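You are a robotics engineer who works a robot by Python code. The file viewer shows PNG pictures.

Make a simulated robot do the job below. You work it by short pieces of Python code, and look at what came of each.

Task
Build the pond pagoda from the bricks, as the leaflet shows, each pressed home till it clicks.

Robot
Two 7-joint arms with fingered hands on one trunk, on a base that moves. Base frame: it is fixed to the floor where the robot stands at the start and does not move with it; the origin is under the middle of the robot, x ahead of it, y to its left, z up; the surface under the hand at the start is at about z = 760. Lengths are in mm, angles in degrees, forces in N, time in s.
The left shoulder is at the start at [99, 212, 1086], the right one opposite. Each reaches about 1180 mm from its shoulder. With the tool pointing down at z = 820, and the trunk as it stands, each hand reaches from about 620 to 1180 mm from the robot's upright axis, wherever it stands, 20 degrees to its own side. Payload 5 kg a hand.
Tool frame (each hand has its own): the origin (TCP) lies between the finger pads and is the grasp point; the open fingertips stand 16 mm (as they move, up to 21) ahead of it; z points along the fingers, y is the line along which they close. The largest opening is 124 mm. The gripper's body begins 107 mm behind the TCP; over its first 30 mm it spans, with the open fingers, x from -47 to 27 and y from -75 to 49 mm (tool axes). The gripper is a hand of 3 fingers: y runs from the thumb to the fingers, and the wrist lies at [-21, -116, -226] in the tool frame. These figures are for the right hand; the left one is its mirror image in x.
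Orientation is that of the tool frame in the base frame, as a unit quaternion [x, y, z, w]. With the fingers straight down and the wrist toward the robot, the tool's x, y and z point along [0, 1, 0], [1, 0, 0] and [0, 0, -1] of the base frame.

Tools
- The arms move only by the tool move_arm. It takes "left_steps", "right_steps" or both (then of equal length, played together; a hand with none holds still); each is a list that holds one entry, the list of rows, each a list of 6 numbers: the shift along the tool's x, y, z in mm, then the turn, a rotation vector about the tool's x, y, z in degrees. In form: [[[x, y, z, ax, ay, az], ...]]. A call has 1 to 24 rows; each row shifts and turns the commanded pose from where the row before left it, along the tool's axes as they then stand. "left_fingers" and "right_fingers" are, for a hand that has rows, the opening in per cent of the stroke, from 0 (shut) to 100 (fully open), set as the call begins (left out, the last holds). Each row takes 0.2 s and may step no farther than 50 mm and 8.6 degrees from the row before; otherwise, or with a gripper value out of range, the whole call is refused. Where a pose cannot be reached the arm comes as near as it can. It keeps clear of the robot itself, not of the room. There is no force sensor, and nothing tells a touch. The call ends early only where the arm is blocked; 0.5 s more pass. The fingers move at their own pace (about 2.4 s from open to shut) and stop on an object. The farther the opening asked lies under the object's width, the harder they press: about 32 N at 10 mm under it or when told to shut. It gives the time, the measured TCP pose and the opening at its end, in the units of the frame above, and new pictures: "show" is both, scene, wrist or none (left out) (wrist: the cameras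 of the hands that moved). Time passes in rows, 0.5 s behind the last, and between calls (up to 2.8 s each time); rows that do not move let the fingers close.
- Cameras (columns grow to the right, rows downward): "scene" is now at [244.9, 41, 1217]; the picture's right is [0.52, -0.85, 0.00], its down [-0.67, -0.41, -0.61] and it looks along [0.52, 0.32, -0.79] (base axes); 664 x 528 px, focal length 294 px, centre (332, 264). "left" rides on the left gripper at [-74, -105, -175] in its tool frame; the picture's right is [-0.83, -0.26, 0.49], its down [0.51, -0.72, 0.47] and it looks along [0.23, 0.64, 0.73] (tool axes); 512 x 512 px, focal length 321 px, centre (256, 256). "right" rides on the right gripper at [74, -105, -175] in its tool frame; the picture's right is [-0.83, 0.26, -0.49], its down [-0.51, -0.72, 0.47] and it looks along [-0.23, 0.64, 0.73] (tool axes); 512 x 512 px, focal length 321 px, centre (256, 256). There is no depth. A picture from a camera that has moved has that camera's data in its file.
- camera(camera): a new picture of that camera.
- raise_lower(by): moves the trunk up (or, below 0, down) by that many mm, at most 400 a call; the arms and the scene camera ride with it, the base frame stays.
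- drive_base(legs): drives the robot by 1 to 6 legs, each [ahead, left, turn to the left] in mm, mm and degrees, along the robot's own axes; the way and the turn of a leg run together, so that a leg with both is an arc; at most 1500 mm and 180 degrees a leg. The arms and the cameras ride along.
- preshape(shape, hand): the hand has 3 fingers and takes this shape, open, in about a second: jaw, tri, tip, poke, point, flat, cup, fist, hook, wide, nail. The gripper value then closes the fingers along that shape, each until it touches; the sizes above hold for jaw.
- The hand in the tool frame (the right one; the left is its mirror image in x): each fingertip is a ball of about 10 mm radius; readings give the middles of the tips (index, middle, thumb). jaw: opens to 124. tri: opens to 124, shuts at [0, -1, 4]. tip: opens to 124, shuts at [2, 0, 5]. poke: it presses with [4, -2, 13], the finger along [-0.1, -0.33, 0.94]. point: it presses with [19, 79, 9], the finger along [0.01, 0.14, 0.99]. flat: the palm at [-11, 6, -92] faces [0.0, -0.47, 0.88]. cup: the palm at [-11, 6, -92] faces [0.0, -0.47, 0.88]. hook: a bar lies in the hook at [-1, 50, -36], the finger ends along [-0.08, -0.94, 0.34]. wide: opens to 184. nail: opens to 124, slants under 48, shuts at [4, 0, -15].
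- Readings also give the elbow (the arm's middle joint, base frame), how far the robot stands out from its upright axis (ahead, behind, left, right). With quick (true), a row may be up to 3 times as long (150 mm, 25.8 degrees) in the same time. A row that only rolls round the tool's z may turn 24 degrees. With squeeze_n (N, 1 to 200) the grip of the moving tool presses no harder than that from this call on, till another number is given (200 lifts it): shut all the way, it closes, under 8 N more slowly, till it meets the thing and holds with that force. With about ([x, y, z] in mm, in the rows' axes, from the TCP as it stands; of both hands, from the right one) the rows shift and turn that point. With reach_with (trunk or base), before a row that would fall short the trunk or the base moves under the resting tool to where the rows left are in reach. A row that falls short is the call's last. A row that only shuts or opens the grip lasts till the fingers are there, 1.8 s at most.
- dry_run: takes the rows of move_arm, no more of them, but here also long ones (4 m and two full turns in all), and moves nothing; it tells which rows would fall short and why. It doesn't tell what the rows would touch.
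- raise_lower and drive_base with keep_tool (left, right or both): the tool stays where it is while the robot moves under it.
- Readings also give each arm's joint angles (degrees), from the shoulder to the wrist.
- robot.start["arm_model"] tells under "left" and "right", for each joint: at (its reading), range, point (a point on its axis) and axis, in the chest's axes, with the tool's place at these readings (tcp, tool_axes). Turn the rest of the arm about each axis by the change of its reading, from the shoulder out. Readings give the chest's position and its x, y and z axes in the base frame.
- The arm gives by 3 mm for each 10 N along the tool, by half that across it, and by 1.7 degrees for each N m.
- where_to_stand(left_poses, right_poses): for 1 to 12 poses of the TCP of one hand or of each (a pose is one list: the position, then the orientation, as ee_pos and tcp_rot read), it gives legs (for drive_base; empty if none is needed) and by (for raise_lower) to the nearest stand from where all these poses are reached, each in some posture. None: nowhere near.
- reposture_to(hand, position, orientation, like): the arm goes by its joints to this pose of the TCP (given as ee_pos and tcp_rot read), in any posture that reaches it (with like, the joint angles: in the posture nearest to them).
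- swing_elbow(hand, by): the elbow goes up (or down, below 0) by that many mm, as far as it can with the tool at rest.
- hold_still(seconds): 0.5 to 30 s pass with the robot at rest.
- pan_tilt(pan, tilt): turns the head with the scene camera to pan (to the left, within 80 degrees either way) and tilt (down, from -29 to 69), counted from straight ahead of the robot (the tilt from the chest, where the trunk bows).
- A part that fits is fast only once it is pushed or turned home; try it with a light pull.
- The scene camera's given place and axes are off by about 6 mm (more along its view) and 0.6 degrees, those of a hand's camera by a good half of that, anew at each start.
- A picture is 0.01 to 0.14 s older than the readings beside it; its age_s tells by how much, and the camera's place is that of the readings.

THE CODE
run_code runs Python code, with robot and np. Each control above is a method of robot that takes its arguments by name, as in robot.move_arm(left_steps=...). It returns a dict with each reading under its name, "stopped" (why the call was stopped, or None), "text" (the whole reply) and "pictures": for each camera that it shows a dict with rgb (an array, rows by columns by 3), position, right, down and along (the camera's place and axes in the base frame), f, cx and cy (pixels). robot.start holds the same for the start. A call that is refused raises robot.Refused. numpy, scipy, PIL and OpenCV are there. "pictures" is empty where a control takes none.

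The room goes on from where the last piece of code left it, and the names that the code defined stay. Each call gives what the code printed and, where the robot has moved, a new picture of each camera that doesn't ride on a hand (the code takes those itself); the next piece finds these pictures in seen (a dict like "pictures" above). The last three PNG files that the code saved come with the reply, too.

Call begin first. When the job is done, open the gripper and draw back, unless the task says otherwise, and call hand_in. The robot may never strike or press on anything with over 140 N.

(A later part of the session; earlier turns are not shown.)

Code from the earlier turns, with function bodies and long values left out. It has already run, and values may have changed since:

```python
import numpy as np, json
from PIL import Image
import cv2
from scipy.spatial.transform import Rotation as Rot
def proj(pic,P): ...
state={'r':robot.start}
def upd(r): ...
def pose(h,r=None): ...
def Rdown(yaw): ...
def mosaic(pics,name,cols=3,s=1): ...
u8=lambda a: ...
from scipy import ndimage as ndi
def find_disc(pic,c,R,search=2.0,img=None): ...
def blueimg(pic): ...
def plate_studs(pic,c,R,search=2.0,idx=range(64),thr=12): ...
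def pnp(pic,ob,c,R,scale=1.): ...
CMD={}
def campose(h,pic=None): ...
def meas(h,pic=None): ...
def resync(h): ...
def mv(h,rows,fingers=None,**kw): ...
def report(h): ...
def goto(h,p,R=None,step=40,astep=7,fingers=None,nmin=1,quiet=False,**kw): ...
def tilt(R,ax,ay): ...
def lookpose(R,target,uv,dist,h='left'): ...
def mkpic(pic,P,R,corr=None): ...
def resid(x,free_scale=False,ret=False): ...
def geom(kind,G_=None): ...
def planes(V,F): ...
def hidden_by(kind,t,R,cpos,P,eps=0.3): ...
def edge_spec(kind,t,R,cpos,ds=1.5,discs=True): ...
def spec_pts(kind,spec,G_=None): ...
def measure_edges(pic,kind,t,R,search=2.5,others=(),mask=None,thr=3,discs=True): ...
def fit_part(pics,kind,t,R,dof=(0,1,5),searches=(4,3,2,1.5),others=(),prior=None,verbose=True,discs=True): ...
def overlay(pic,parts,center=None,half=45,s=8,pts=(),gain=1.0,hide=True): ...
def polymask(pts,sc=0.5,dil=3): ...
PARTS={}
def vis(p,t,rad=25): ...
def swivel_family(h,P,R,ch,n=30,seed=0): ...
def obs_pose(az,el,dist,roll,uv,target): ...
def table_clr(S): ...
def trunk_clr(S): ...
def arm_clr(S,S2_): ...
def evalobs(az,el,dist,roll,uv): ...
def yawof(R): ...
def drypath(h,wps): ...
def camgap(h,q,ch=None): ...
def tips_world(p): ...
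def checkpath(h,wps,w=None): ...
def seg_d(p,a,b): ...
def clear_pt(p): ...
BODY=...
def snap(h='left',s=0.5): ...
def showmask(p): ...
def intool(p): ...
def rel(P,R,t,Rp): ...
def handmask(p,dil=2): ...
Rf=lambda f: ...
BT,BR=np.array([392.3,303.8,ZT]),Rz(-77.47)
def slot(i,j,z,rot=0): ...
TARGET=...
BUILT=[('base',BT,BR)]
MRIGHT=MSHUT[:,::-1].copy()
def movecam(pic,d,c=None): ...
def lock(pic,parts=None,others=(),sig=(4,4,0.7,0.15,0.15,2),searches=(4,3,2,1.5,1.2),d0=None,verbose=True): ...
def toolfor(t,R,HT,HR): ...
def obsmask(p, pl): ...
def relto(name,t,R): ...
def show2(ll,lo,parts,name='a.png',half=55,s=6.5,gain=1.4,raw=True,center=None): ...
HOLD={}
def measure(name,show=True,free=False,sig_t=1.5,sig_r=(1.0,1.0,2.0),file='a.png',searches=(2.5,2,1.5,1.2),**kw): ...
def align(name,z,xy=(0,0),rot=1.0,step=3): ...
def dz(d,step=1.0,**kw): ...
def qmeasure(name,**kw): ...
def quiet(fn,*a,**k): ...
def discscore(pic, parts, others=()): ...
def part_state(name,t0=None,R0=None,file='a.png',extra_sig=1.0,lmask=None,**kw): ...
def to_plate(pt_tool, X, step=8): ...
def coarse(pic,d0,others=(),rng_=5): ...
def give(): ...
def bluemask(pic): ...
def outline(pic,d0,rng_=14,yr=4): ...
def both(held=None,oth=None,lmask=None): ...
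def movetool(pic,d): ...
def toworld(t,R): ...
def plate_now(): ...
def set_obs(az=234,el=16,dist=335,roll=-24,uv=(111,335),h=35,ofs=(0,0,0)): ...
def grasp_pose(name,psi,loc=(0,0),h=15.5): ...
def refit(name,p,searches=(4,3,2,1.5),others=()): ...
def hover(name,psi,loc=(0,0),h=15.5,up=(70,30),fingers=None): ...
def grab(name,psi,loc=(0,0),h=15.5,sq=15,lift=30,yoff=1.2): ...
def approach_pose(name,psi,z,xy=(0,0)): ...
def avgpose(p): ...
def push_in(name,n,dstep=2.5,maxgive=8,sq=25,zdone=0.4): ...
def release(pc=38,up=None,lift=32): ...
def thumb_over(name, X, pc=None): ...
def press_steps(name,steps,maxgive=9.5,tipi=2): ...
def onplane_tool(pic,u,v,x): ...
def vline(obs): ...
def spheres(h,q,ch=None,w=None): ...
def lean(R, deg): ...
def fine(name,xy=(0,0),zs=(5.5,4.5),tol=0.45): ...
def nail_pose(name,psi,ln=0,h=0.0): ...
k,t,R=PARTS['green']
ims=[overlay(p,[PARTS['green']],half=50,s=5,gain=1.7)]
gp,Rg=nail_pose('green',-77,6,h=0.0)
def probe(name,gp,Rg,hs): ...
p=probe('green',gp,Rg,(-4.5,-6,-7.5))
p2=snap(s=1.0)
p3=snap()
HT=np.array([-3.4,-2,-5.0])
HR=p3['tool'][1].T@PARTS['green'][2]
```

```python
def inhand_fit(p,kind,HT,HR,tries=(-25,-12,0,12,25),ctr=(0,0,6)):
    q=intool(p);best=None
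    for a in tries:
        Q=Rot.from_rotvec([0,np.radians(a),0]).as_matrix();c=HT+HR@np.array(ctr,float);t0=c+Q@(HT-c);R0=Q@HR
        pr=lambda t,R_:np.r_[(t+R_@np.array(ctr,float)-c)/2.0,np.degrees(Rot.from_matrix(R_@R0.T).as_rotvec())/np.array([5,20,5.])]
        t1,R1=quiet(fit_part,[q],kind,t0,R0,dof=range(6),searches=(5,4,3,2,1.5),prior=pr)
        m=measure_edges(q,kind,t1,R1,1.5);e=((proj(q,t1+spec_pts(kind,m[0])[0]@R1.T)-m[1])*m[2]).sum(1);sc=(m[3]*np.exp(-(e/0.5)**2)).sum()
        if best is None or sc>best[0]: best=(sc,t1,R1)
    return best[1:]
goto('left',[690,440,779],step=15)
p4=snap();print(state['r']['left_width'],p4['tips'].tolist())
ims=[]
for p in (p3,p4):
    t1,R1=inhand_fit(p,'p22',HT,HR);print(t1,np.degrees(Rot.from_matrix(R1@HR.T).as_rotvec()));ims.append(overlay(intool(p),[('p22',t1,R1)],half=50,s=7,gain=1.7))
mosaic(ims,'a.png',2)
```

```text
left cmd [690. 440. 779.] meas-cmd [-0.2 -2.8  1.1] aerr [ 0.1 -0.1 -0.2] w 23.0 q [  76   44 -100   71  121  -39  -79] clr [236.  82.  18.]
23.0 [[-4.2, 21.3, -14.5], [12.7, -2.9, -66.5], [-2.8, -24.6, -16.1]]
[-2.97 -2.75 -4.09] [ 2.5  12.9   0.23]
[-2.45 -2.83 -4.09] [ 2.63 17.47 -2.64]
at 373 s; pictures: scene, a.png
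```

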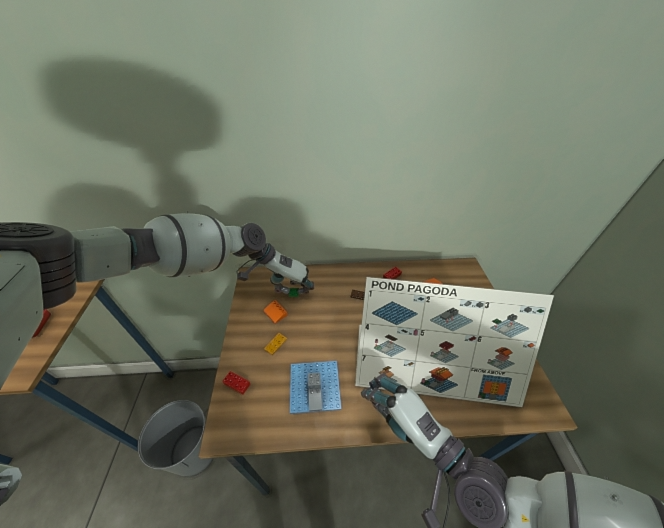

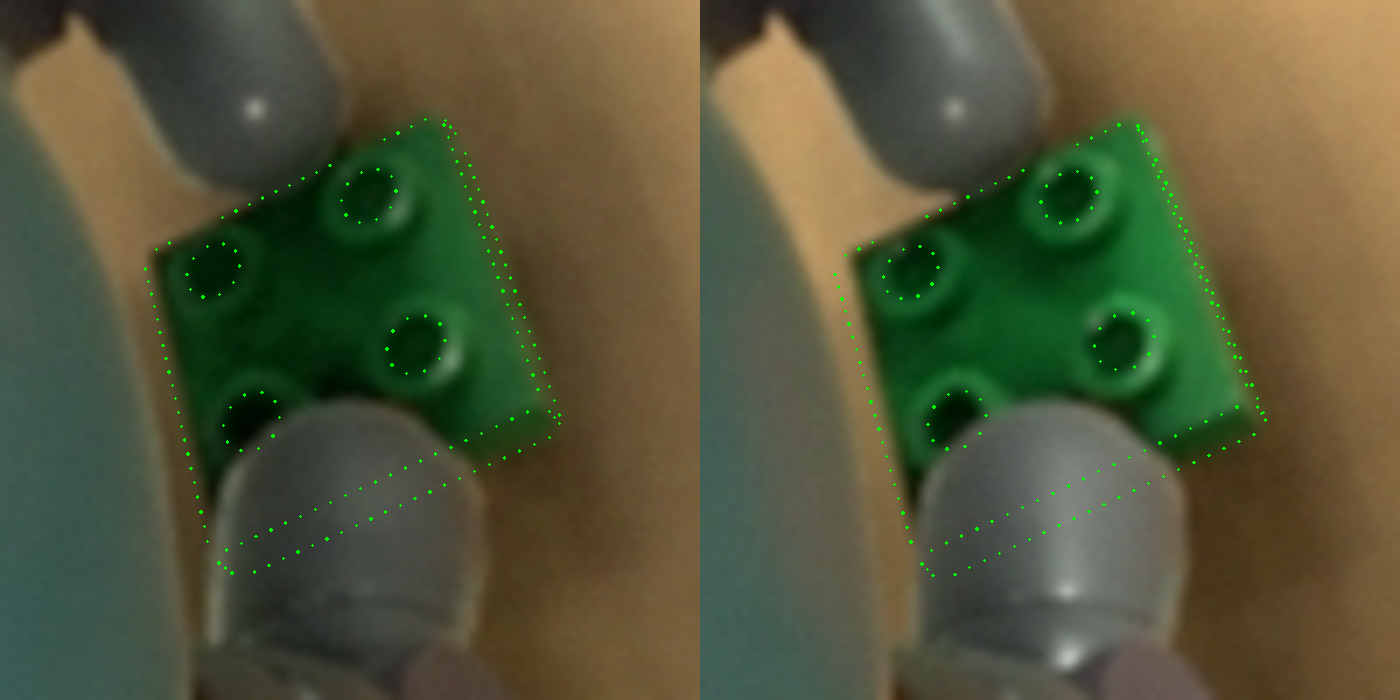

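```python
def handmask(p,dil=2):
    m=polymask(BODY,dil=0).astype(np.uint8);q=mkpic(p,np.zeros(3),np.eye(3));T=p['tips'];sh=p['r']['left_shape']
    def circ(P,rad):
        uv=proj(q,P)[0];rp=rad*q['f']/((P-q['position'])@q['along']);cv2.circle(m,(int(uv[0]),int(uv[1])),int(round(rp)),1,-1)
    if sh=='nail':
        for s_ in np.linspace(0,1,8):
            circ(T[0]+[0,1,0]+s_*np.array([0,20,-4]),9+3*s_);circ(T[0]+[0,20,-4]+s_*np.array([0,12,-30]),13)
            circ(T[2]+s_*np.array([0,-20,-8]),10.5+3*s_);circ(T[2]+[0,-20,-8]+s_*np.array([3,0,-35]),14)
    else:
        for t in T[:2 if sh!='tip' else 1]:
            for s_ in np.linspace(0,1,8): circ(t+np.array([0,3,0])+s_*np.array([0,6,-40]),8.5+4*s_)
        for s_ in np.linspace(0,1,8): circ(T[2]+s_*np.array([4,-17,-50]),11)
        circ(T[2]+[0,-7,-19],12)
    return ndi.binary_dilation(m,iterations=dil)
def obsmask(p,pl):
    m=MRIGHT.astype(np.uint8).copy();P,R=pl['tool'];T=pl['tips'];sh=pl['r']['left_shape']
    def circ(X,rad):
        X=P+R@X;uv=proj(p,X)[0];rp=rad*p['f']/((X-p['position'])@p['along'])*1.08;cv2.circle(m,(int(round(uv[0])),int(round(uv[1]))),int(round(rp)),1,-1)
    cl=R.T@(p['position']-P);front=[np.sign(t[1])==np.sign(cl[1]) or abs(cl[1])<abs(t[1]) for t in T]
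    for n_,t in enumerate(T):
        if not front[n_]: continue
        dv=(np.array([0,22,-22]) if n_<2 else np.array([0,-8,-30])) if sh!='nail' else (np.array([0,20,-4]) if n_<2 else np.array([0,-20,-8]))
        for s_ in np.linspace(0,1,6): circ(t+s_*dv,10.5+3*s_)
    return m>0
ta,Ra_=inhand_fit(p3,'p22',HT,HR);tb,Rb_=inhand_fit(p4,'p22',HT,HR)
HOLD.update(t=(ta+tb)/2,R=Rot.from_matrix(np.array([Ra_,Rb_])).mean().as_matrix(),kind='p22')
P,Rt=approach_pose('green',12.5,14);print(P,Rt)
wps=[([660,440,830],Rdown(-65)),([480,400,850],Rdown(-10)),(P+[0,0,45],Rt),(P,Rt)];checkpath('left',wps);drypath('left',wps)
```

```text
[347.09 351.07 777.55] [[-0.2   0.98  0.08]
 [ 0.97  0.21 -0.15]
 [-0.16  0.04 -0.99]]
[660. 440. 830.] ok True q [  85.   49. -108.   84.  115.  -31.  -51.] clr [221.  86.  24.] elbow [ 306.  760. 1276.] camgap (0, 999)
[480. 400. 850.] ok True q [  71.   61. -101.  125.   18.  -57.   79.] clr [158. 148.  70.] elbow [ 212.  820. 1243.] camgap (0, 999)
[347. 351. 823.] ok True q [  53.   58. -101.  137.   -5.  -80.  112.] clr [145. 297.  59.] elbow [ 178.  804. 1162.] camgap (0, 999)
[347. 351. 778.] ok True q [  51.   56. -102.  131.   -9.  -77.  114.] clr [142. 422.  14.] elbow [ 176.  795. 1144.] camgap (0, 999)
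every row is in reach
left fingertips at the last pose, as now bent (base frame): [[368.0, 353.0, 793.0], [337.0, 372.0, 842.0], [323.0, 345.0, 793.0]]
at 373 s; pictures: scene
```

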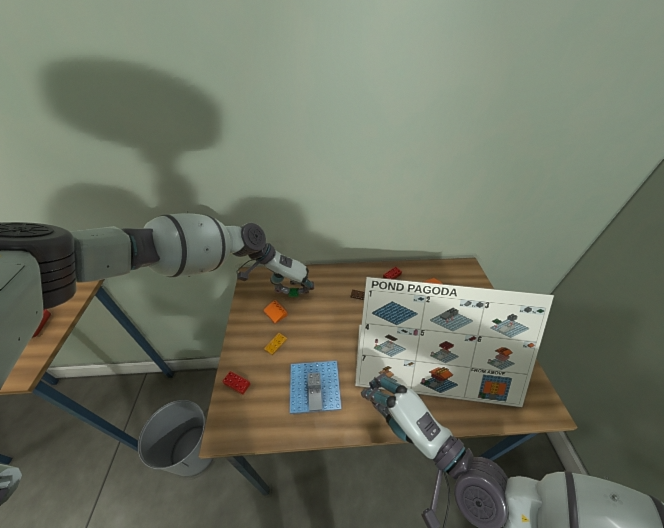

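```python
def measure(name,show=True,sig_t=1.5,sig_r=(0.7,0.7,1.5),file='a.png',searches=(2.5,2,1.5,1.2),reanchor=False,**kw):
    kind=TARGET[name][0];ll,lo=both((kind,HOLD['t'],HOLD['R']))
    P,R=ll['tool'];t0,R0=P+R@HOLD['t'],R@HOLD['R']
    if HOLD.get('Ra') is None: HOLD['Ra']=HOLD['R']
    Ran=R@HOLD['Ra']
    pr=lambda t,R_:np.r_[(t-t0)/sig_t,np.degrees(Rot.from_matrix(R_@Ran.T).as_rotvec())/np.array(sig_r)]
    t1,R1=fit_part([ll,lo],kind,t0,R0,dof=range(6),searches=searches,others=BUILT,prior=pr)
    print('  pred',*relto(name,t0,Ran),' FIT',*relto(name,t1,R1),'w',state['r']['left_width'])
    HOLD.update(ll=ll,lo=lo,wt=t1,wR=R1);HOLD['t'],HOLD['R']=rel(P,R,t1,R1)
    if reanchor: HOLD['Ra']=HOLD['R']
    if show: show2(ll,lo,[(kind,t1,R1)]+BUILT,file,**kw)
    return t1,R1
for w in wps: goto('left',*w,step=20,astep=4)
HOLD['Ra']=None
qmeasure('green',sig_t=3,sig_r=(6,6,4),searches=(5,4,3,2,1.5,1.2),reanchor=True,half=45,s=8);
```

```text
left cmd [660. 440. 830.] meas-cmd [ 0.8 -2.9  2.5] aerr [ 0.1  0.  -0.4] w 23.5 q [  84   49 -108   84  115  -31  -51] clr [218. 120.  67.]
left cmd [480. 400. 850.] meas-cmd [-0.6 -0.5  1.4] aerr [ 0.1 -0.1 -0.3] w 23.5 q [ 68  61 -98 125  18 -58  78] clr [157. 281.  88.]
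left cmd [347.1 351.1 822.6] meas-cmd [ 1.7 -0.5  1.3] aerr [ 0.1 -0.4 -0.3] w 23.5 q [ 51  58 -98 137  -6 -80 110] clr [151. 421.  62.]
left cmd [347.1 351.1 777.6] meas-cmd [-0.3 -0.2  0.4] aerr [ 0.4 -0.3 -0.3] w 23.5 q [ 48  56 -99 131  -9 -77 112] clr [140. 423.  14.]
  pred [-0.61  0.5  14.38] [ 0.06  0.2  -0.29]  FIT [-0.29  0.75 13.41] [ 3.84  1.43 -1.01] w 23.5 | plate [-10.53  -5.17  -0.97]
at 381 s; pictures: scene, a.png
```

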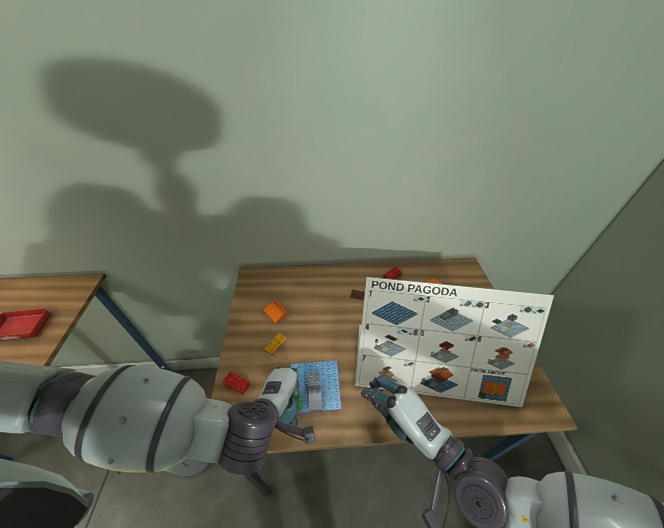

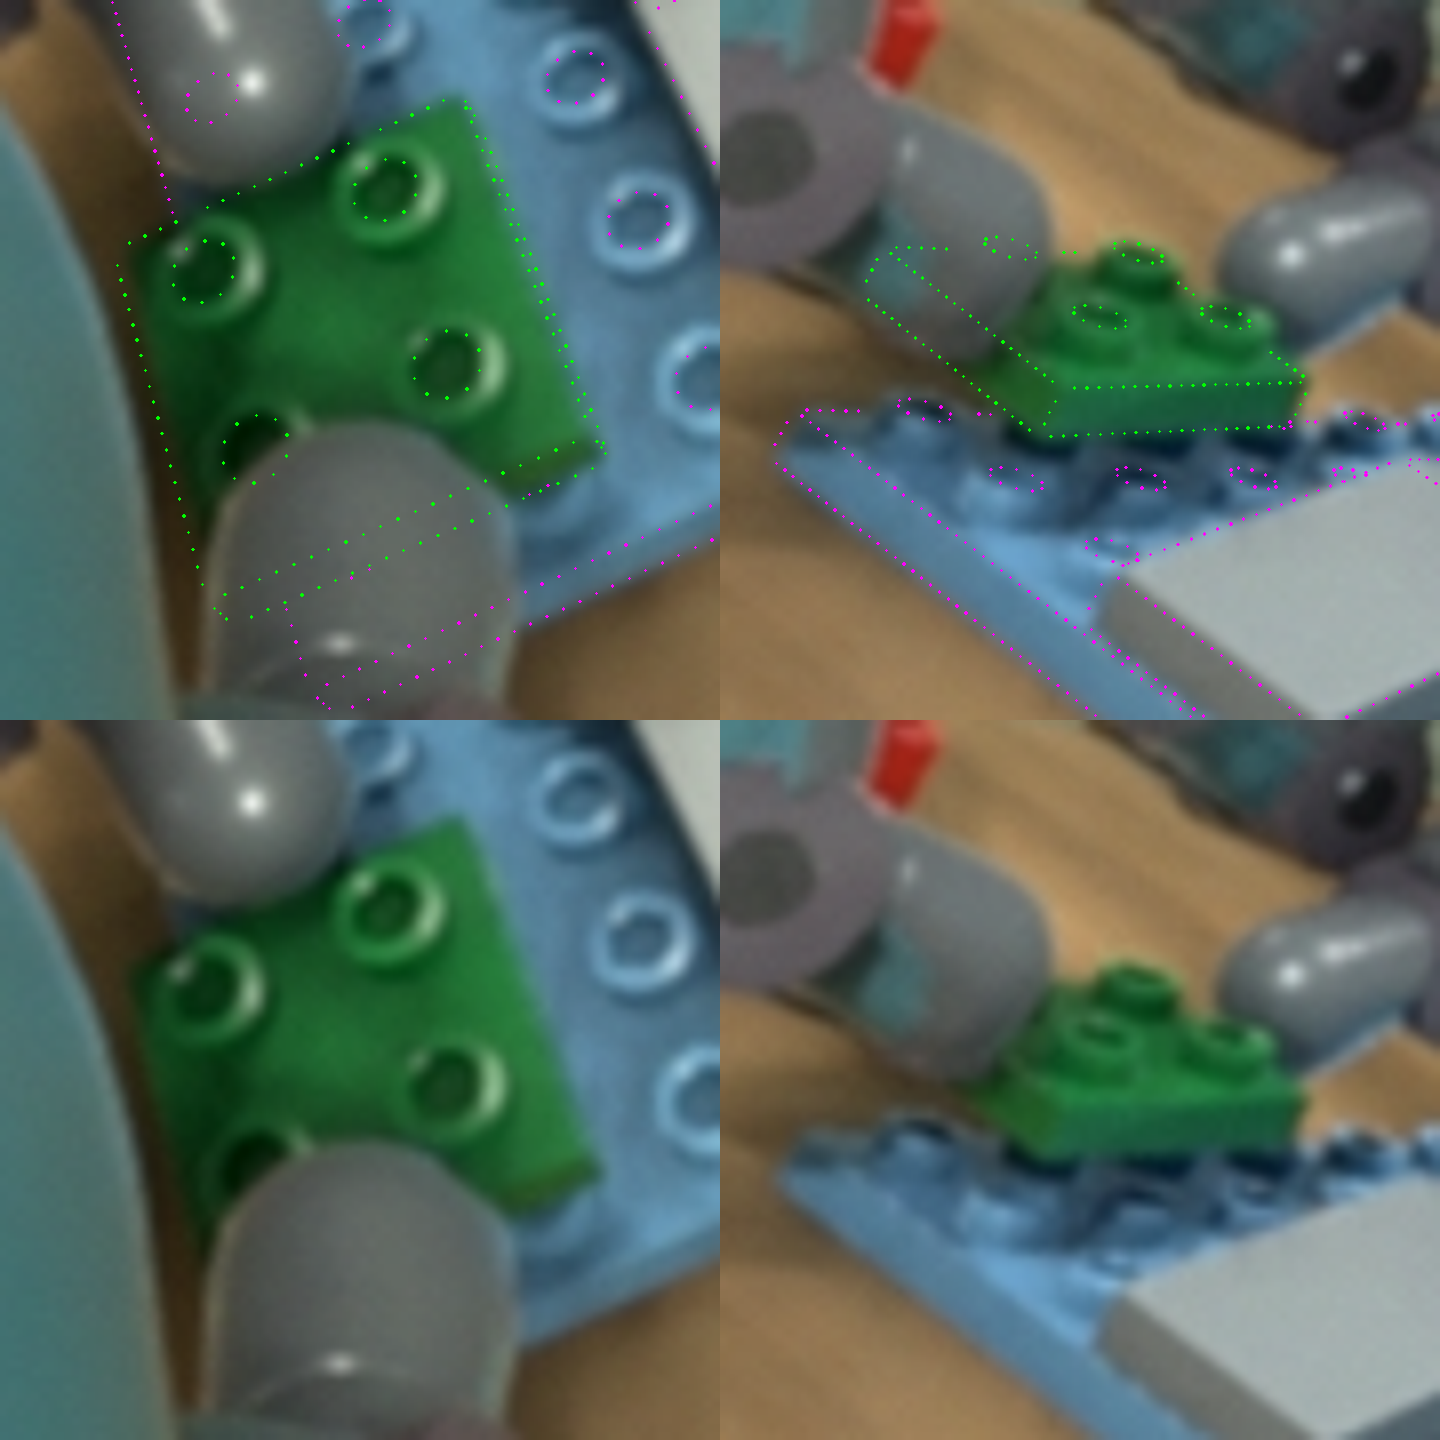

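```python
align('green',8,rot=1.0);qmeasure('green',sig_r=(3,3,3),reanchor=True,show=False)
align('green',5.5,rot=0.7);qmeasure('green',sig_r=(2,2,2),reanchor=True,show=False)
align('green',4.5,rot=0.5);qmeasure('green',half=45,s=8);
```

```text
left cmd [346.2 350.5 771.9] meas-cmd [ 0.8  0.5 -0. ] aerr [ 0.4  0.1 -0.3] w 23.5 q [ 49  56 -98 131  -4 -74 112] clr [140. 420.   6.]
  pred [0.35 0.15 7.78] [-0.16  0.1   0.15]  FIT [0.44 0.15 7.82] [ 0.1  -0.04 -0.15] w 23.5 | plate [-10.34  -4.95  -0.95]
left cmd [345.9 350.9 769.6] meas-cmd [ 1.6 -0.9  1.7] aerr [ 0.4 -0.  -0.4] w 23.5 q [ 49  56 -98 130  -4 -74 112] clr [140. 420.   5.]
  pred [0.35 0.25 6.28] [ 0.11 -0.05 -0.15]  FIT [0.44 0.15 6.43] [ 0.38 -0.3   0.1 ] w 23.5 | plate [-10.39  -5.02  -0.94]
left cmd [345.7 351.3 767.7] meas-cmd [-0.8 -0.4  0.9] aerr [ 0.3 -0.2 -0.4] w 23.6 q [ 48  56 -98 130  -5 -74 112] clr [140. 421.   3.]
  pred [-0.57  0.02  4.52] [ 0.33 -0.27  0.11]  FIT [-0.38  0.11  4.36] [ 0.24 -0.15  0.27] w 23.5 | plate [-10.46  -5.05  -0.9 ]
at 385 s; pictures: scene, a.png
```

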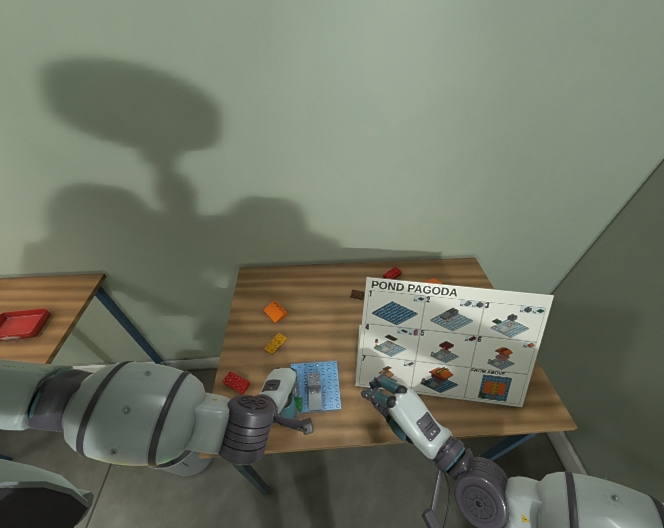

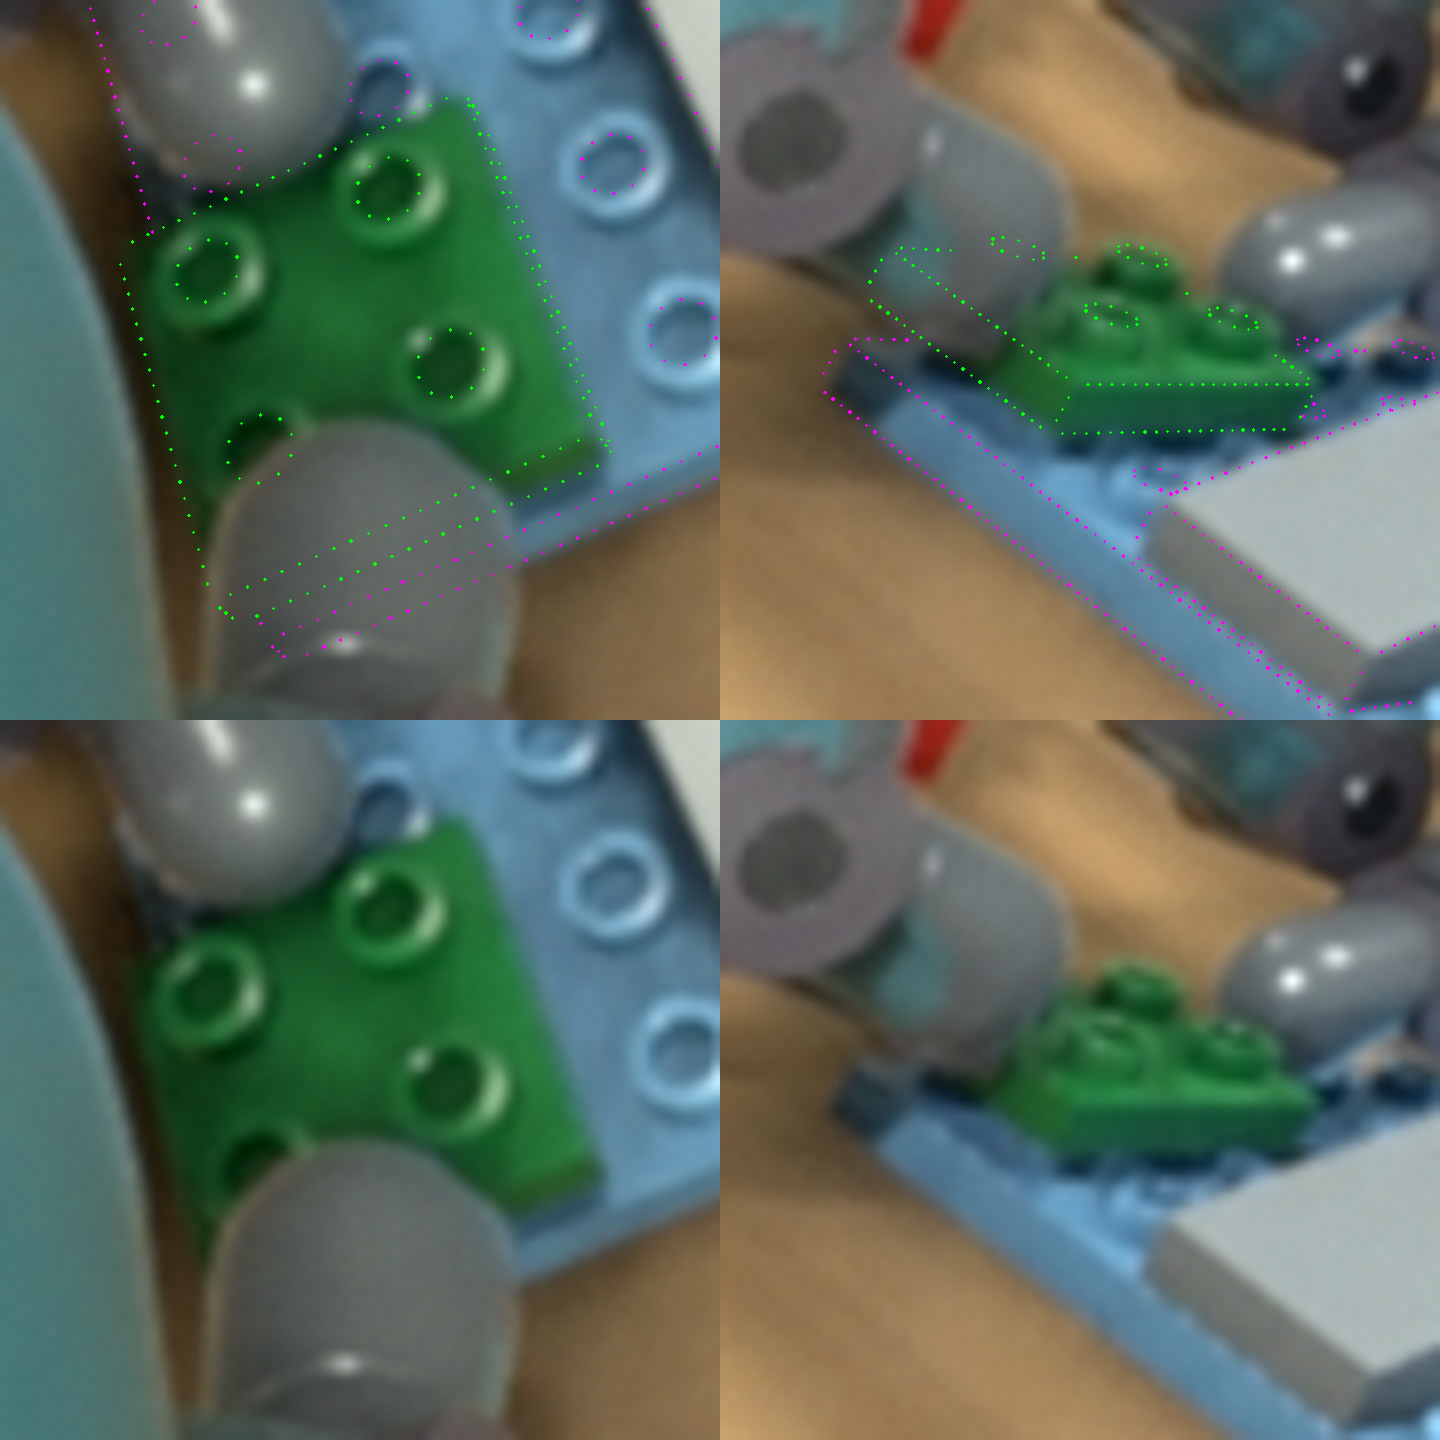

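```python
state['loaded']=True
for k in range(4):
    dz(-1.8,step=1,quiet=True);t1,R1=qmeasure('green',sig_r=(4,4,2),half=45,s=8);g_=give();print('   give',round(g_,1))
    if g_>4.5: break
state['loaded']=False
```

```text
pred [ 0.4  -0.83  3.43] [ 0.12 -0.24  0.39]  FIT [-0.05 -0.3   3.47] [-2.26 -0.02  0.42] w 23.3 | plate [-11.23  -6.17  -0.61]
   give 2.0
  pred [-0.01 -0.28  2.98] [ 0.1  -0.28  0.41]  FIT [-0.08 -0.24  3.27] [-2.01 -0.53  0.44] w 23.2 | plate [-11.28  -6.06  -0.61]
   give 3.3
  pred [-0.12 -0.28  2.3 ] [ 0.09 -0.31  0.42]  FIT [-0.05 -0.09  2.49] [-2.59 -3.55  0.46] w 23.3 | plate [-11.4   -6.18  -0.58]
   give 4.2
  pred [-0.11 -0.07  1.88] [ 0.21 -0.31  0.37]  FIT [-0.04 -0.16  2.16] [-2.22 -4.39  0.39] w 23.6 | plate [-11.38  -5.85  -0.53]
   give 4.9
at 389 s; pictures: scene, a.png
```

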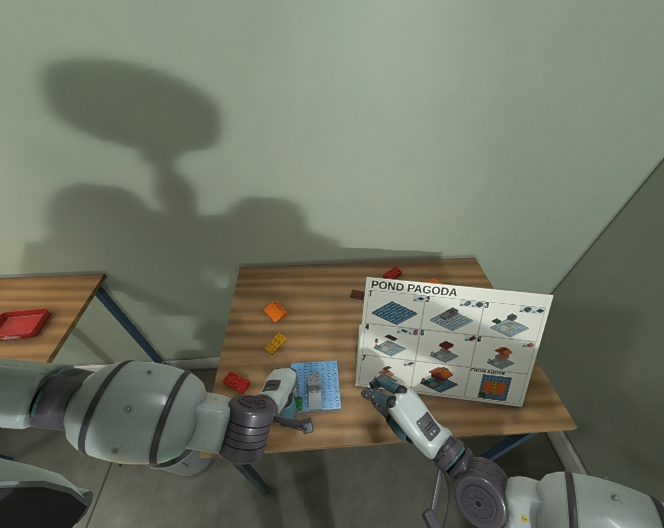

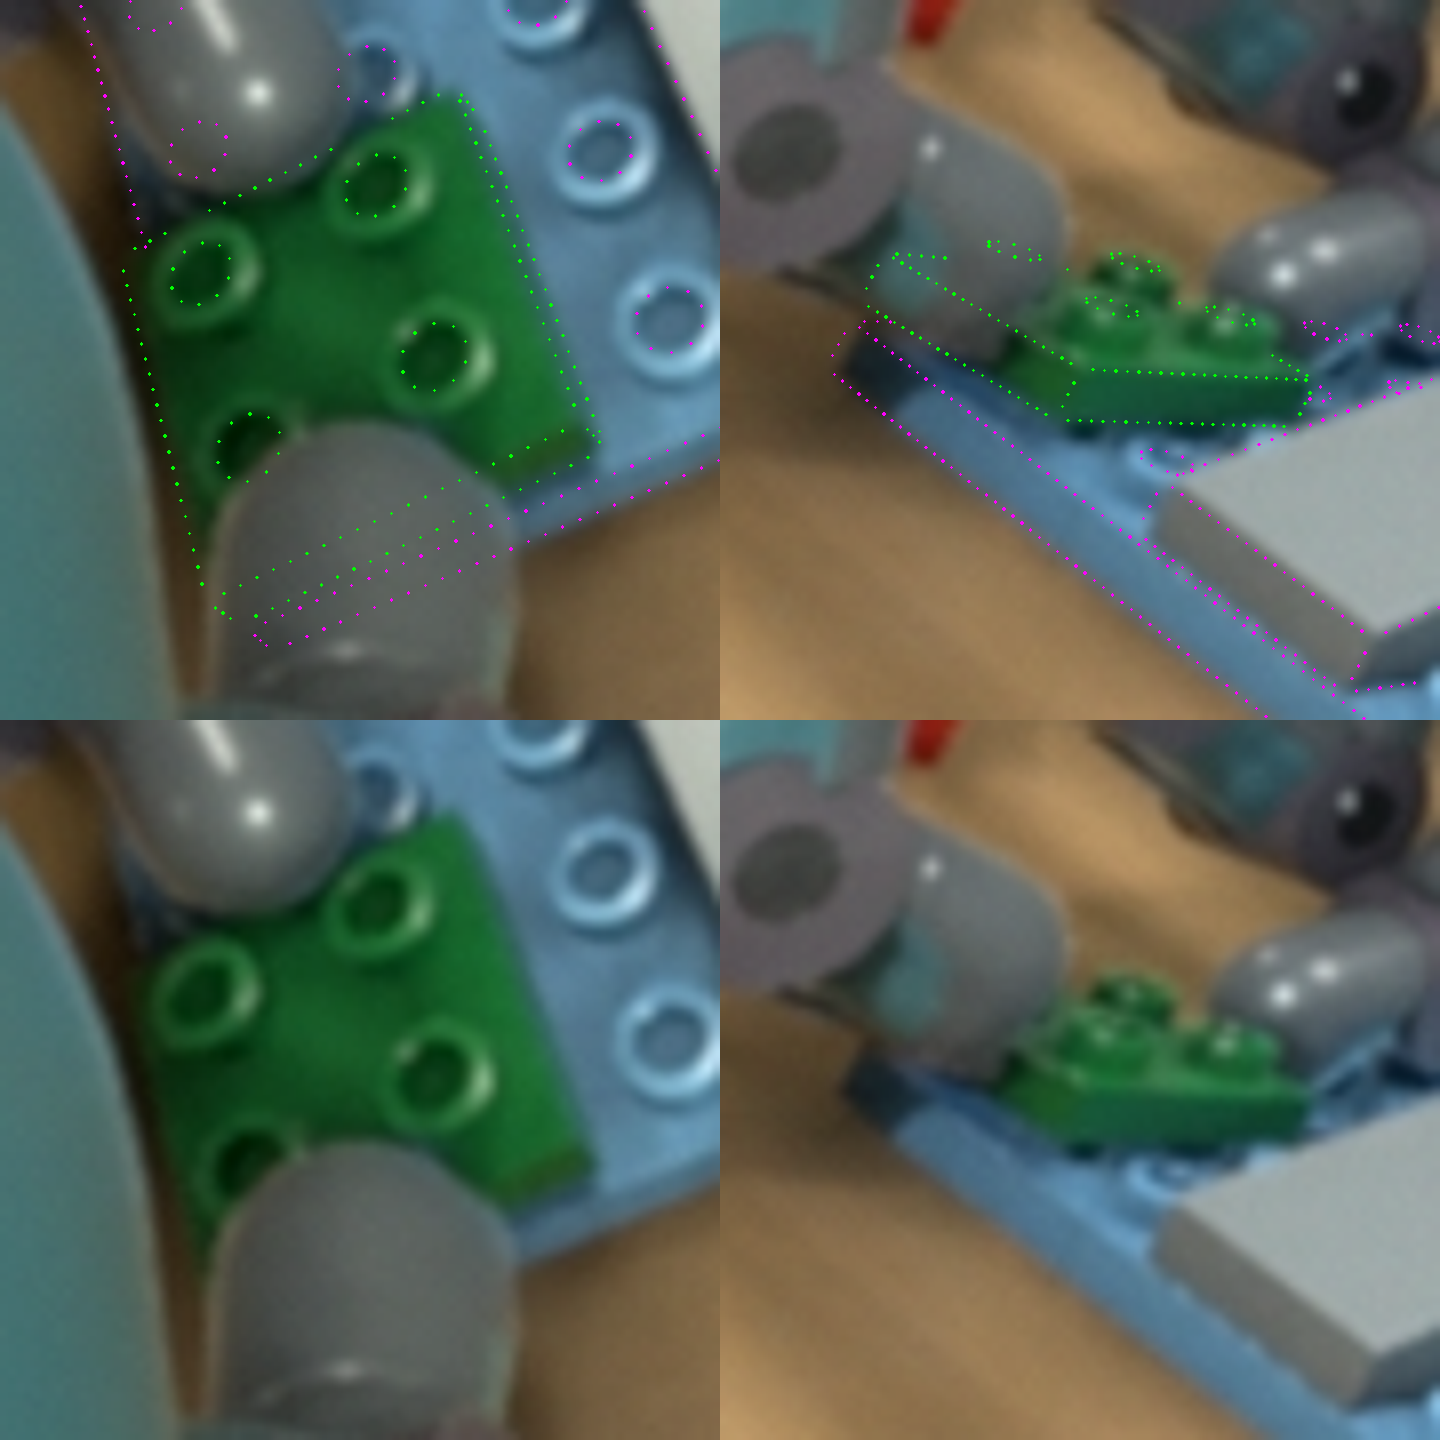

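```python
dz(4.5,step=1.5,quiet=True);mv('left',[[0]*6],fingers=33,squeeze_n=25);dz(30,step=5,quiet=True);dz(45,step=15,quiet=True)
upd(robot.preshape(shape='tri',hand='left'));mv('left',[[0]*6],fingers=55)
Rp=tilt(Rdown(12.5),-10,0)
k,t,R=TARGET['green'];tw,_=toworld(t,R)
P=tw+[0,0,45]-Rp@np.array([0,-44,3.5]);checkpath('left',[(P,Rp),(P-[0,0,27],Rp)])
goto('left',P,Rp,step=15,astep=4)
part_state('green',HOLD['wt'],HOLD['wR'],half=45,s=8);
```

```text
[387. 358. 824.] ok True q [ 53.  52. -99. 133.  -8. -91. 106.] clr [138. 374.  58.] elbow [ 205.  774. 1136.] camgap (0, 999)
[387. 358. 797.] ok True q [  52.   51. -100.  130.  -10.  -89.  107.] clr [136. 374.  31.] elbow [ 203.  769. 1126.] camgap (0, 999)
left cmd [386.9 357.6 824. ] meas-cmd [-0.2 -1.4  1. ] aerr [ 0.4  0.2 -0.3] w 68.1 q [  54   52 -100  133   -8  -91  105] clr [137. 373.  58.]
green rel [-0.04 -0.07  1.93] [-1.7  -4.95  0.13] gaps {'+16,-16': 3.8, '+16,+16': 2.8, '-16,-16': 1.0, '-16,+16': 0.1} | dl [-10.1   -8.25  -0.02  -0.36] do [-10.74  -5.    -0.35]
at 399 s; pictures: scene, a.png
```

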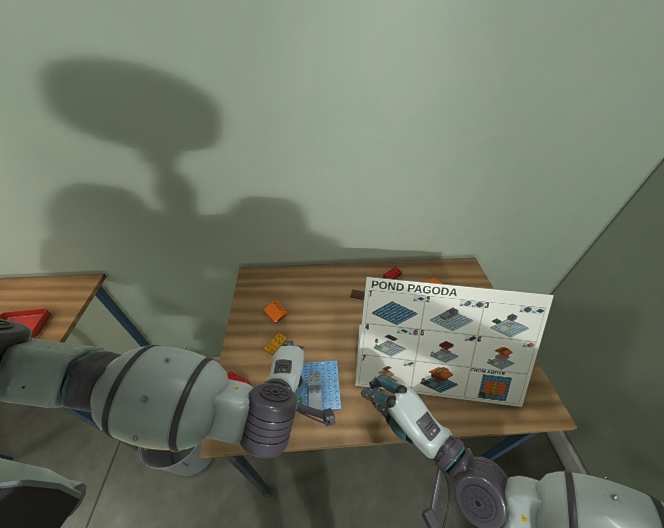

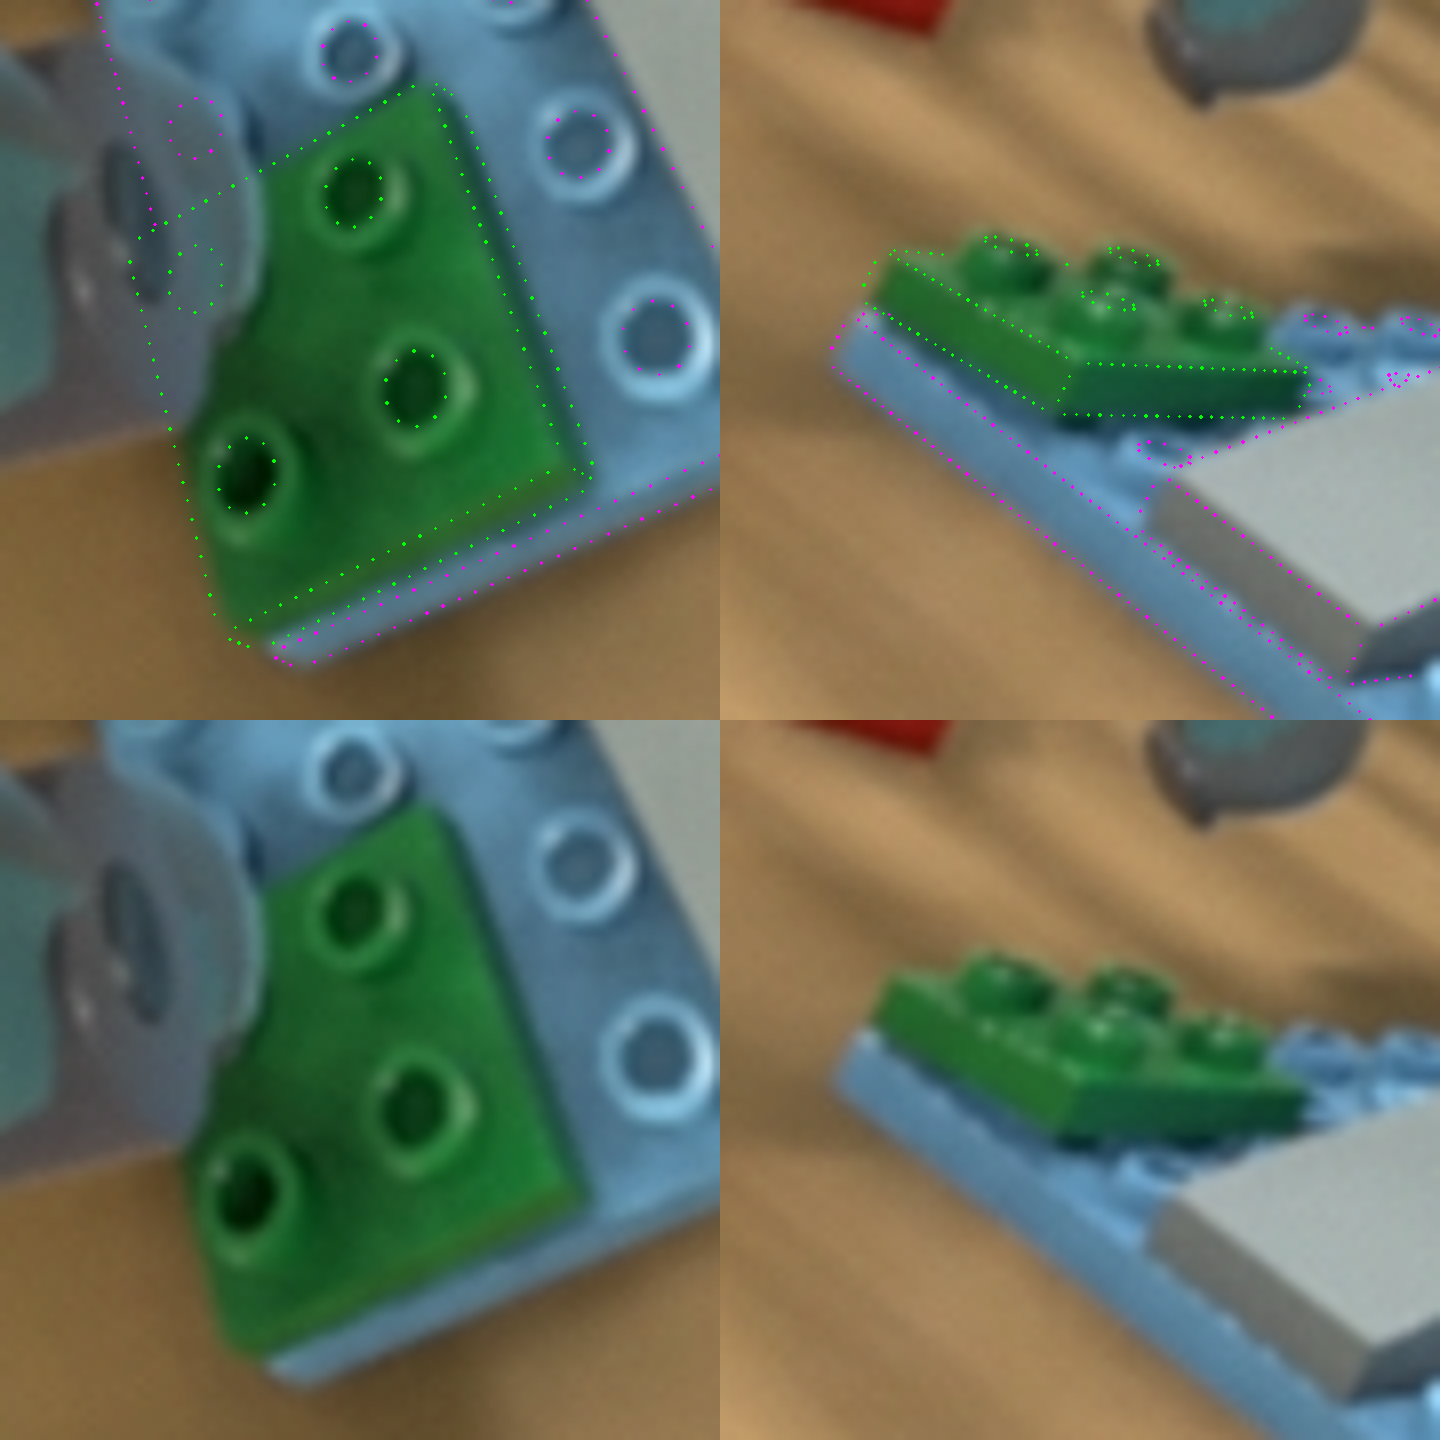

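```python
k,t,R=TARGET['green']
thumb_over('green',t+BR@[0.3,0.5,18.3+2])
press_steps('green',[7,3,3,2.5,2],maxgive=8)
dz(25,step=10,quiet=True);goto('left',CMD['left'][0]+[10,35,10],step=20)
part_state('green',half=45,s=8);
```

```text
green rel [-0.05 -0.11  1.98] [-1.71 -4.75  0.16] gaps {'+16,-16': 3.8, '+16,+16': 2.8, '-16,-16': 1.1, '-16,+16': 0.2} | dl [-10.12  -8.19   0.03  -0.37] do [-10.84  -5.08  -0.44]
left cmd [387.7 357.2 824. ] meas-cmd [-1.1 -0.5  1.2] aerr [ 0.4  0.1 -0.2] w 68.1 q [  54   52 -100  133   -8  -91  105] clr [138. 373.  58.]
green rel [-0.02  0.05  2.01] [-1.38 -4.96  0.33] gaps {'+16,-16': 3.8, '+16,+16': 3.0, '-16,-16': 1.0, '-16,+16': 0.3} | dl [-9.87 -7.81  0.25 -0.51] do [-10.68  -4.89  -0.51]
thumb off [-0.41  0.33  3.75]
green rel [-0.03 -0.05  2.01] [-1.78 -3.77  0.21] gaps {'+16,-16': 3.6, '+16,+16': 2.6, '-16,-16': 1.5, '-16,+16': 0.5} | dl [-10.28  -8.38   0.46  -0.85] do [-10.09  -4.31  -0.96]
   down 7.0 give 3.6 tip shift [ 1.5 -0.5  0.2] plate shift [0.59 0.58]
green rel [-0.01  0.25  0.12] [0.17 0.94 0.22] gaps {'+16,-16': -0.2, '+16,+16': -0.1, '-16,-16': 0.3, '-16,+16': 0.4} | dl [-9.73 -7.7  -0.04 -0.92] do [-10.37  -4.13  -0.96]
   down 10.0 give 5.2 tip shift [-0.1 -0.5  1. ] plate shift [0.31 0.76]
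green rel [0.04 0.23 0.12] [0.38 0.8  0.12] gaps {'+16,-16': -0.2, '+16,+16': 0.0, '-16,-16': 0.2, '-16,+16': 0.4} | dl [-9.46 -7.55  0.61 -0.9 ] do [-11.27  -4.2   -0.89]
   down 13.0 give 6.9 tip shift [0.  0.2 0.3] plate shift [-0.59  0.69]
green rel [0.01 0.24 0.02] [-0.57  0.62  0.3 ] gaps {'+16,-16': 0.0, '+16,+16': -0.3, '-16,-16': 0.4, '-16,+16': 0.0} | dl [-9.32 -8.12  0.47 -0.88] do [-11.16  -4.05  -0.97]
   down 15.5 give 10.4 tip shift [-0.2  1.3  1.7] plate shift [-0.47  0.83]
left cmd [397.7 392.2 839.3] meas-cmd [-0.1  0.6  0.3] aerr [ 0.4  0.1 -0.2] w 69.9 q [ 55  57 -99 134  -7 -87 104] clr [171. 357.  74.]
green rel [0.34 0.05 0.13] [-0.13  0.31  0.21] gaps {'+16,-16': 0.1, '+16,+16': 0.0, '-16,-16': 0.3, '-16,+16': 0.2} | dl [-8.64 -4.76  0.36 -2.03] do [-8.44 -1.86 -2.1 ]
at 411 s; pictures: scene, b.png, a.png
```

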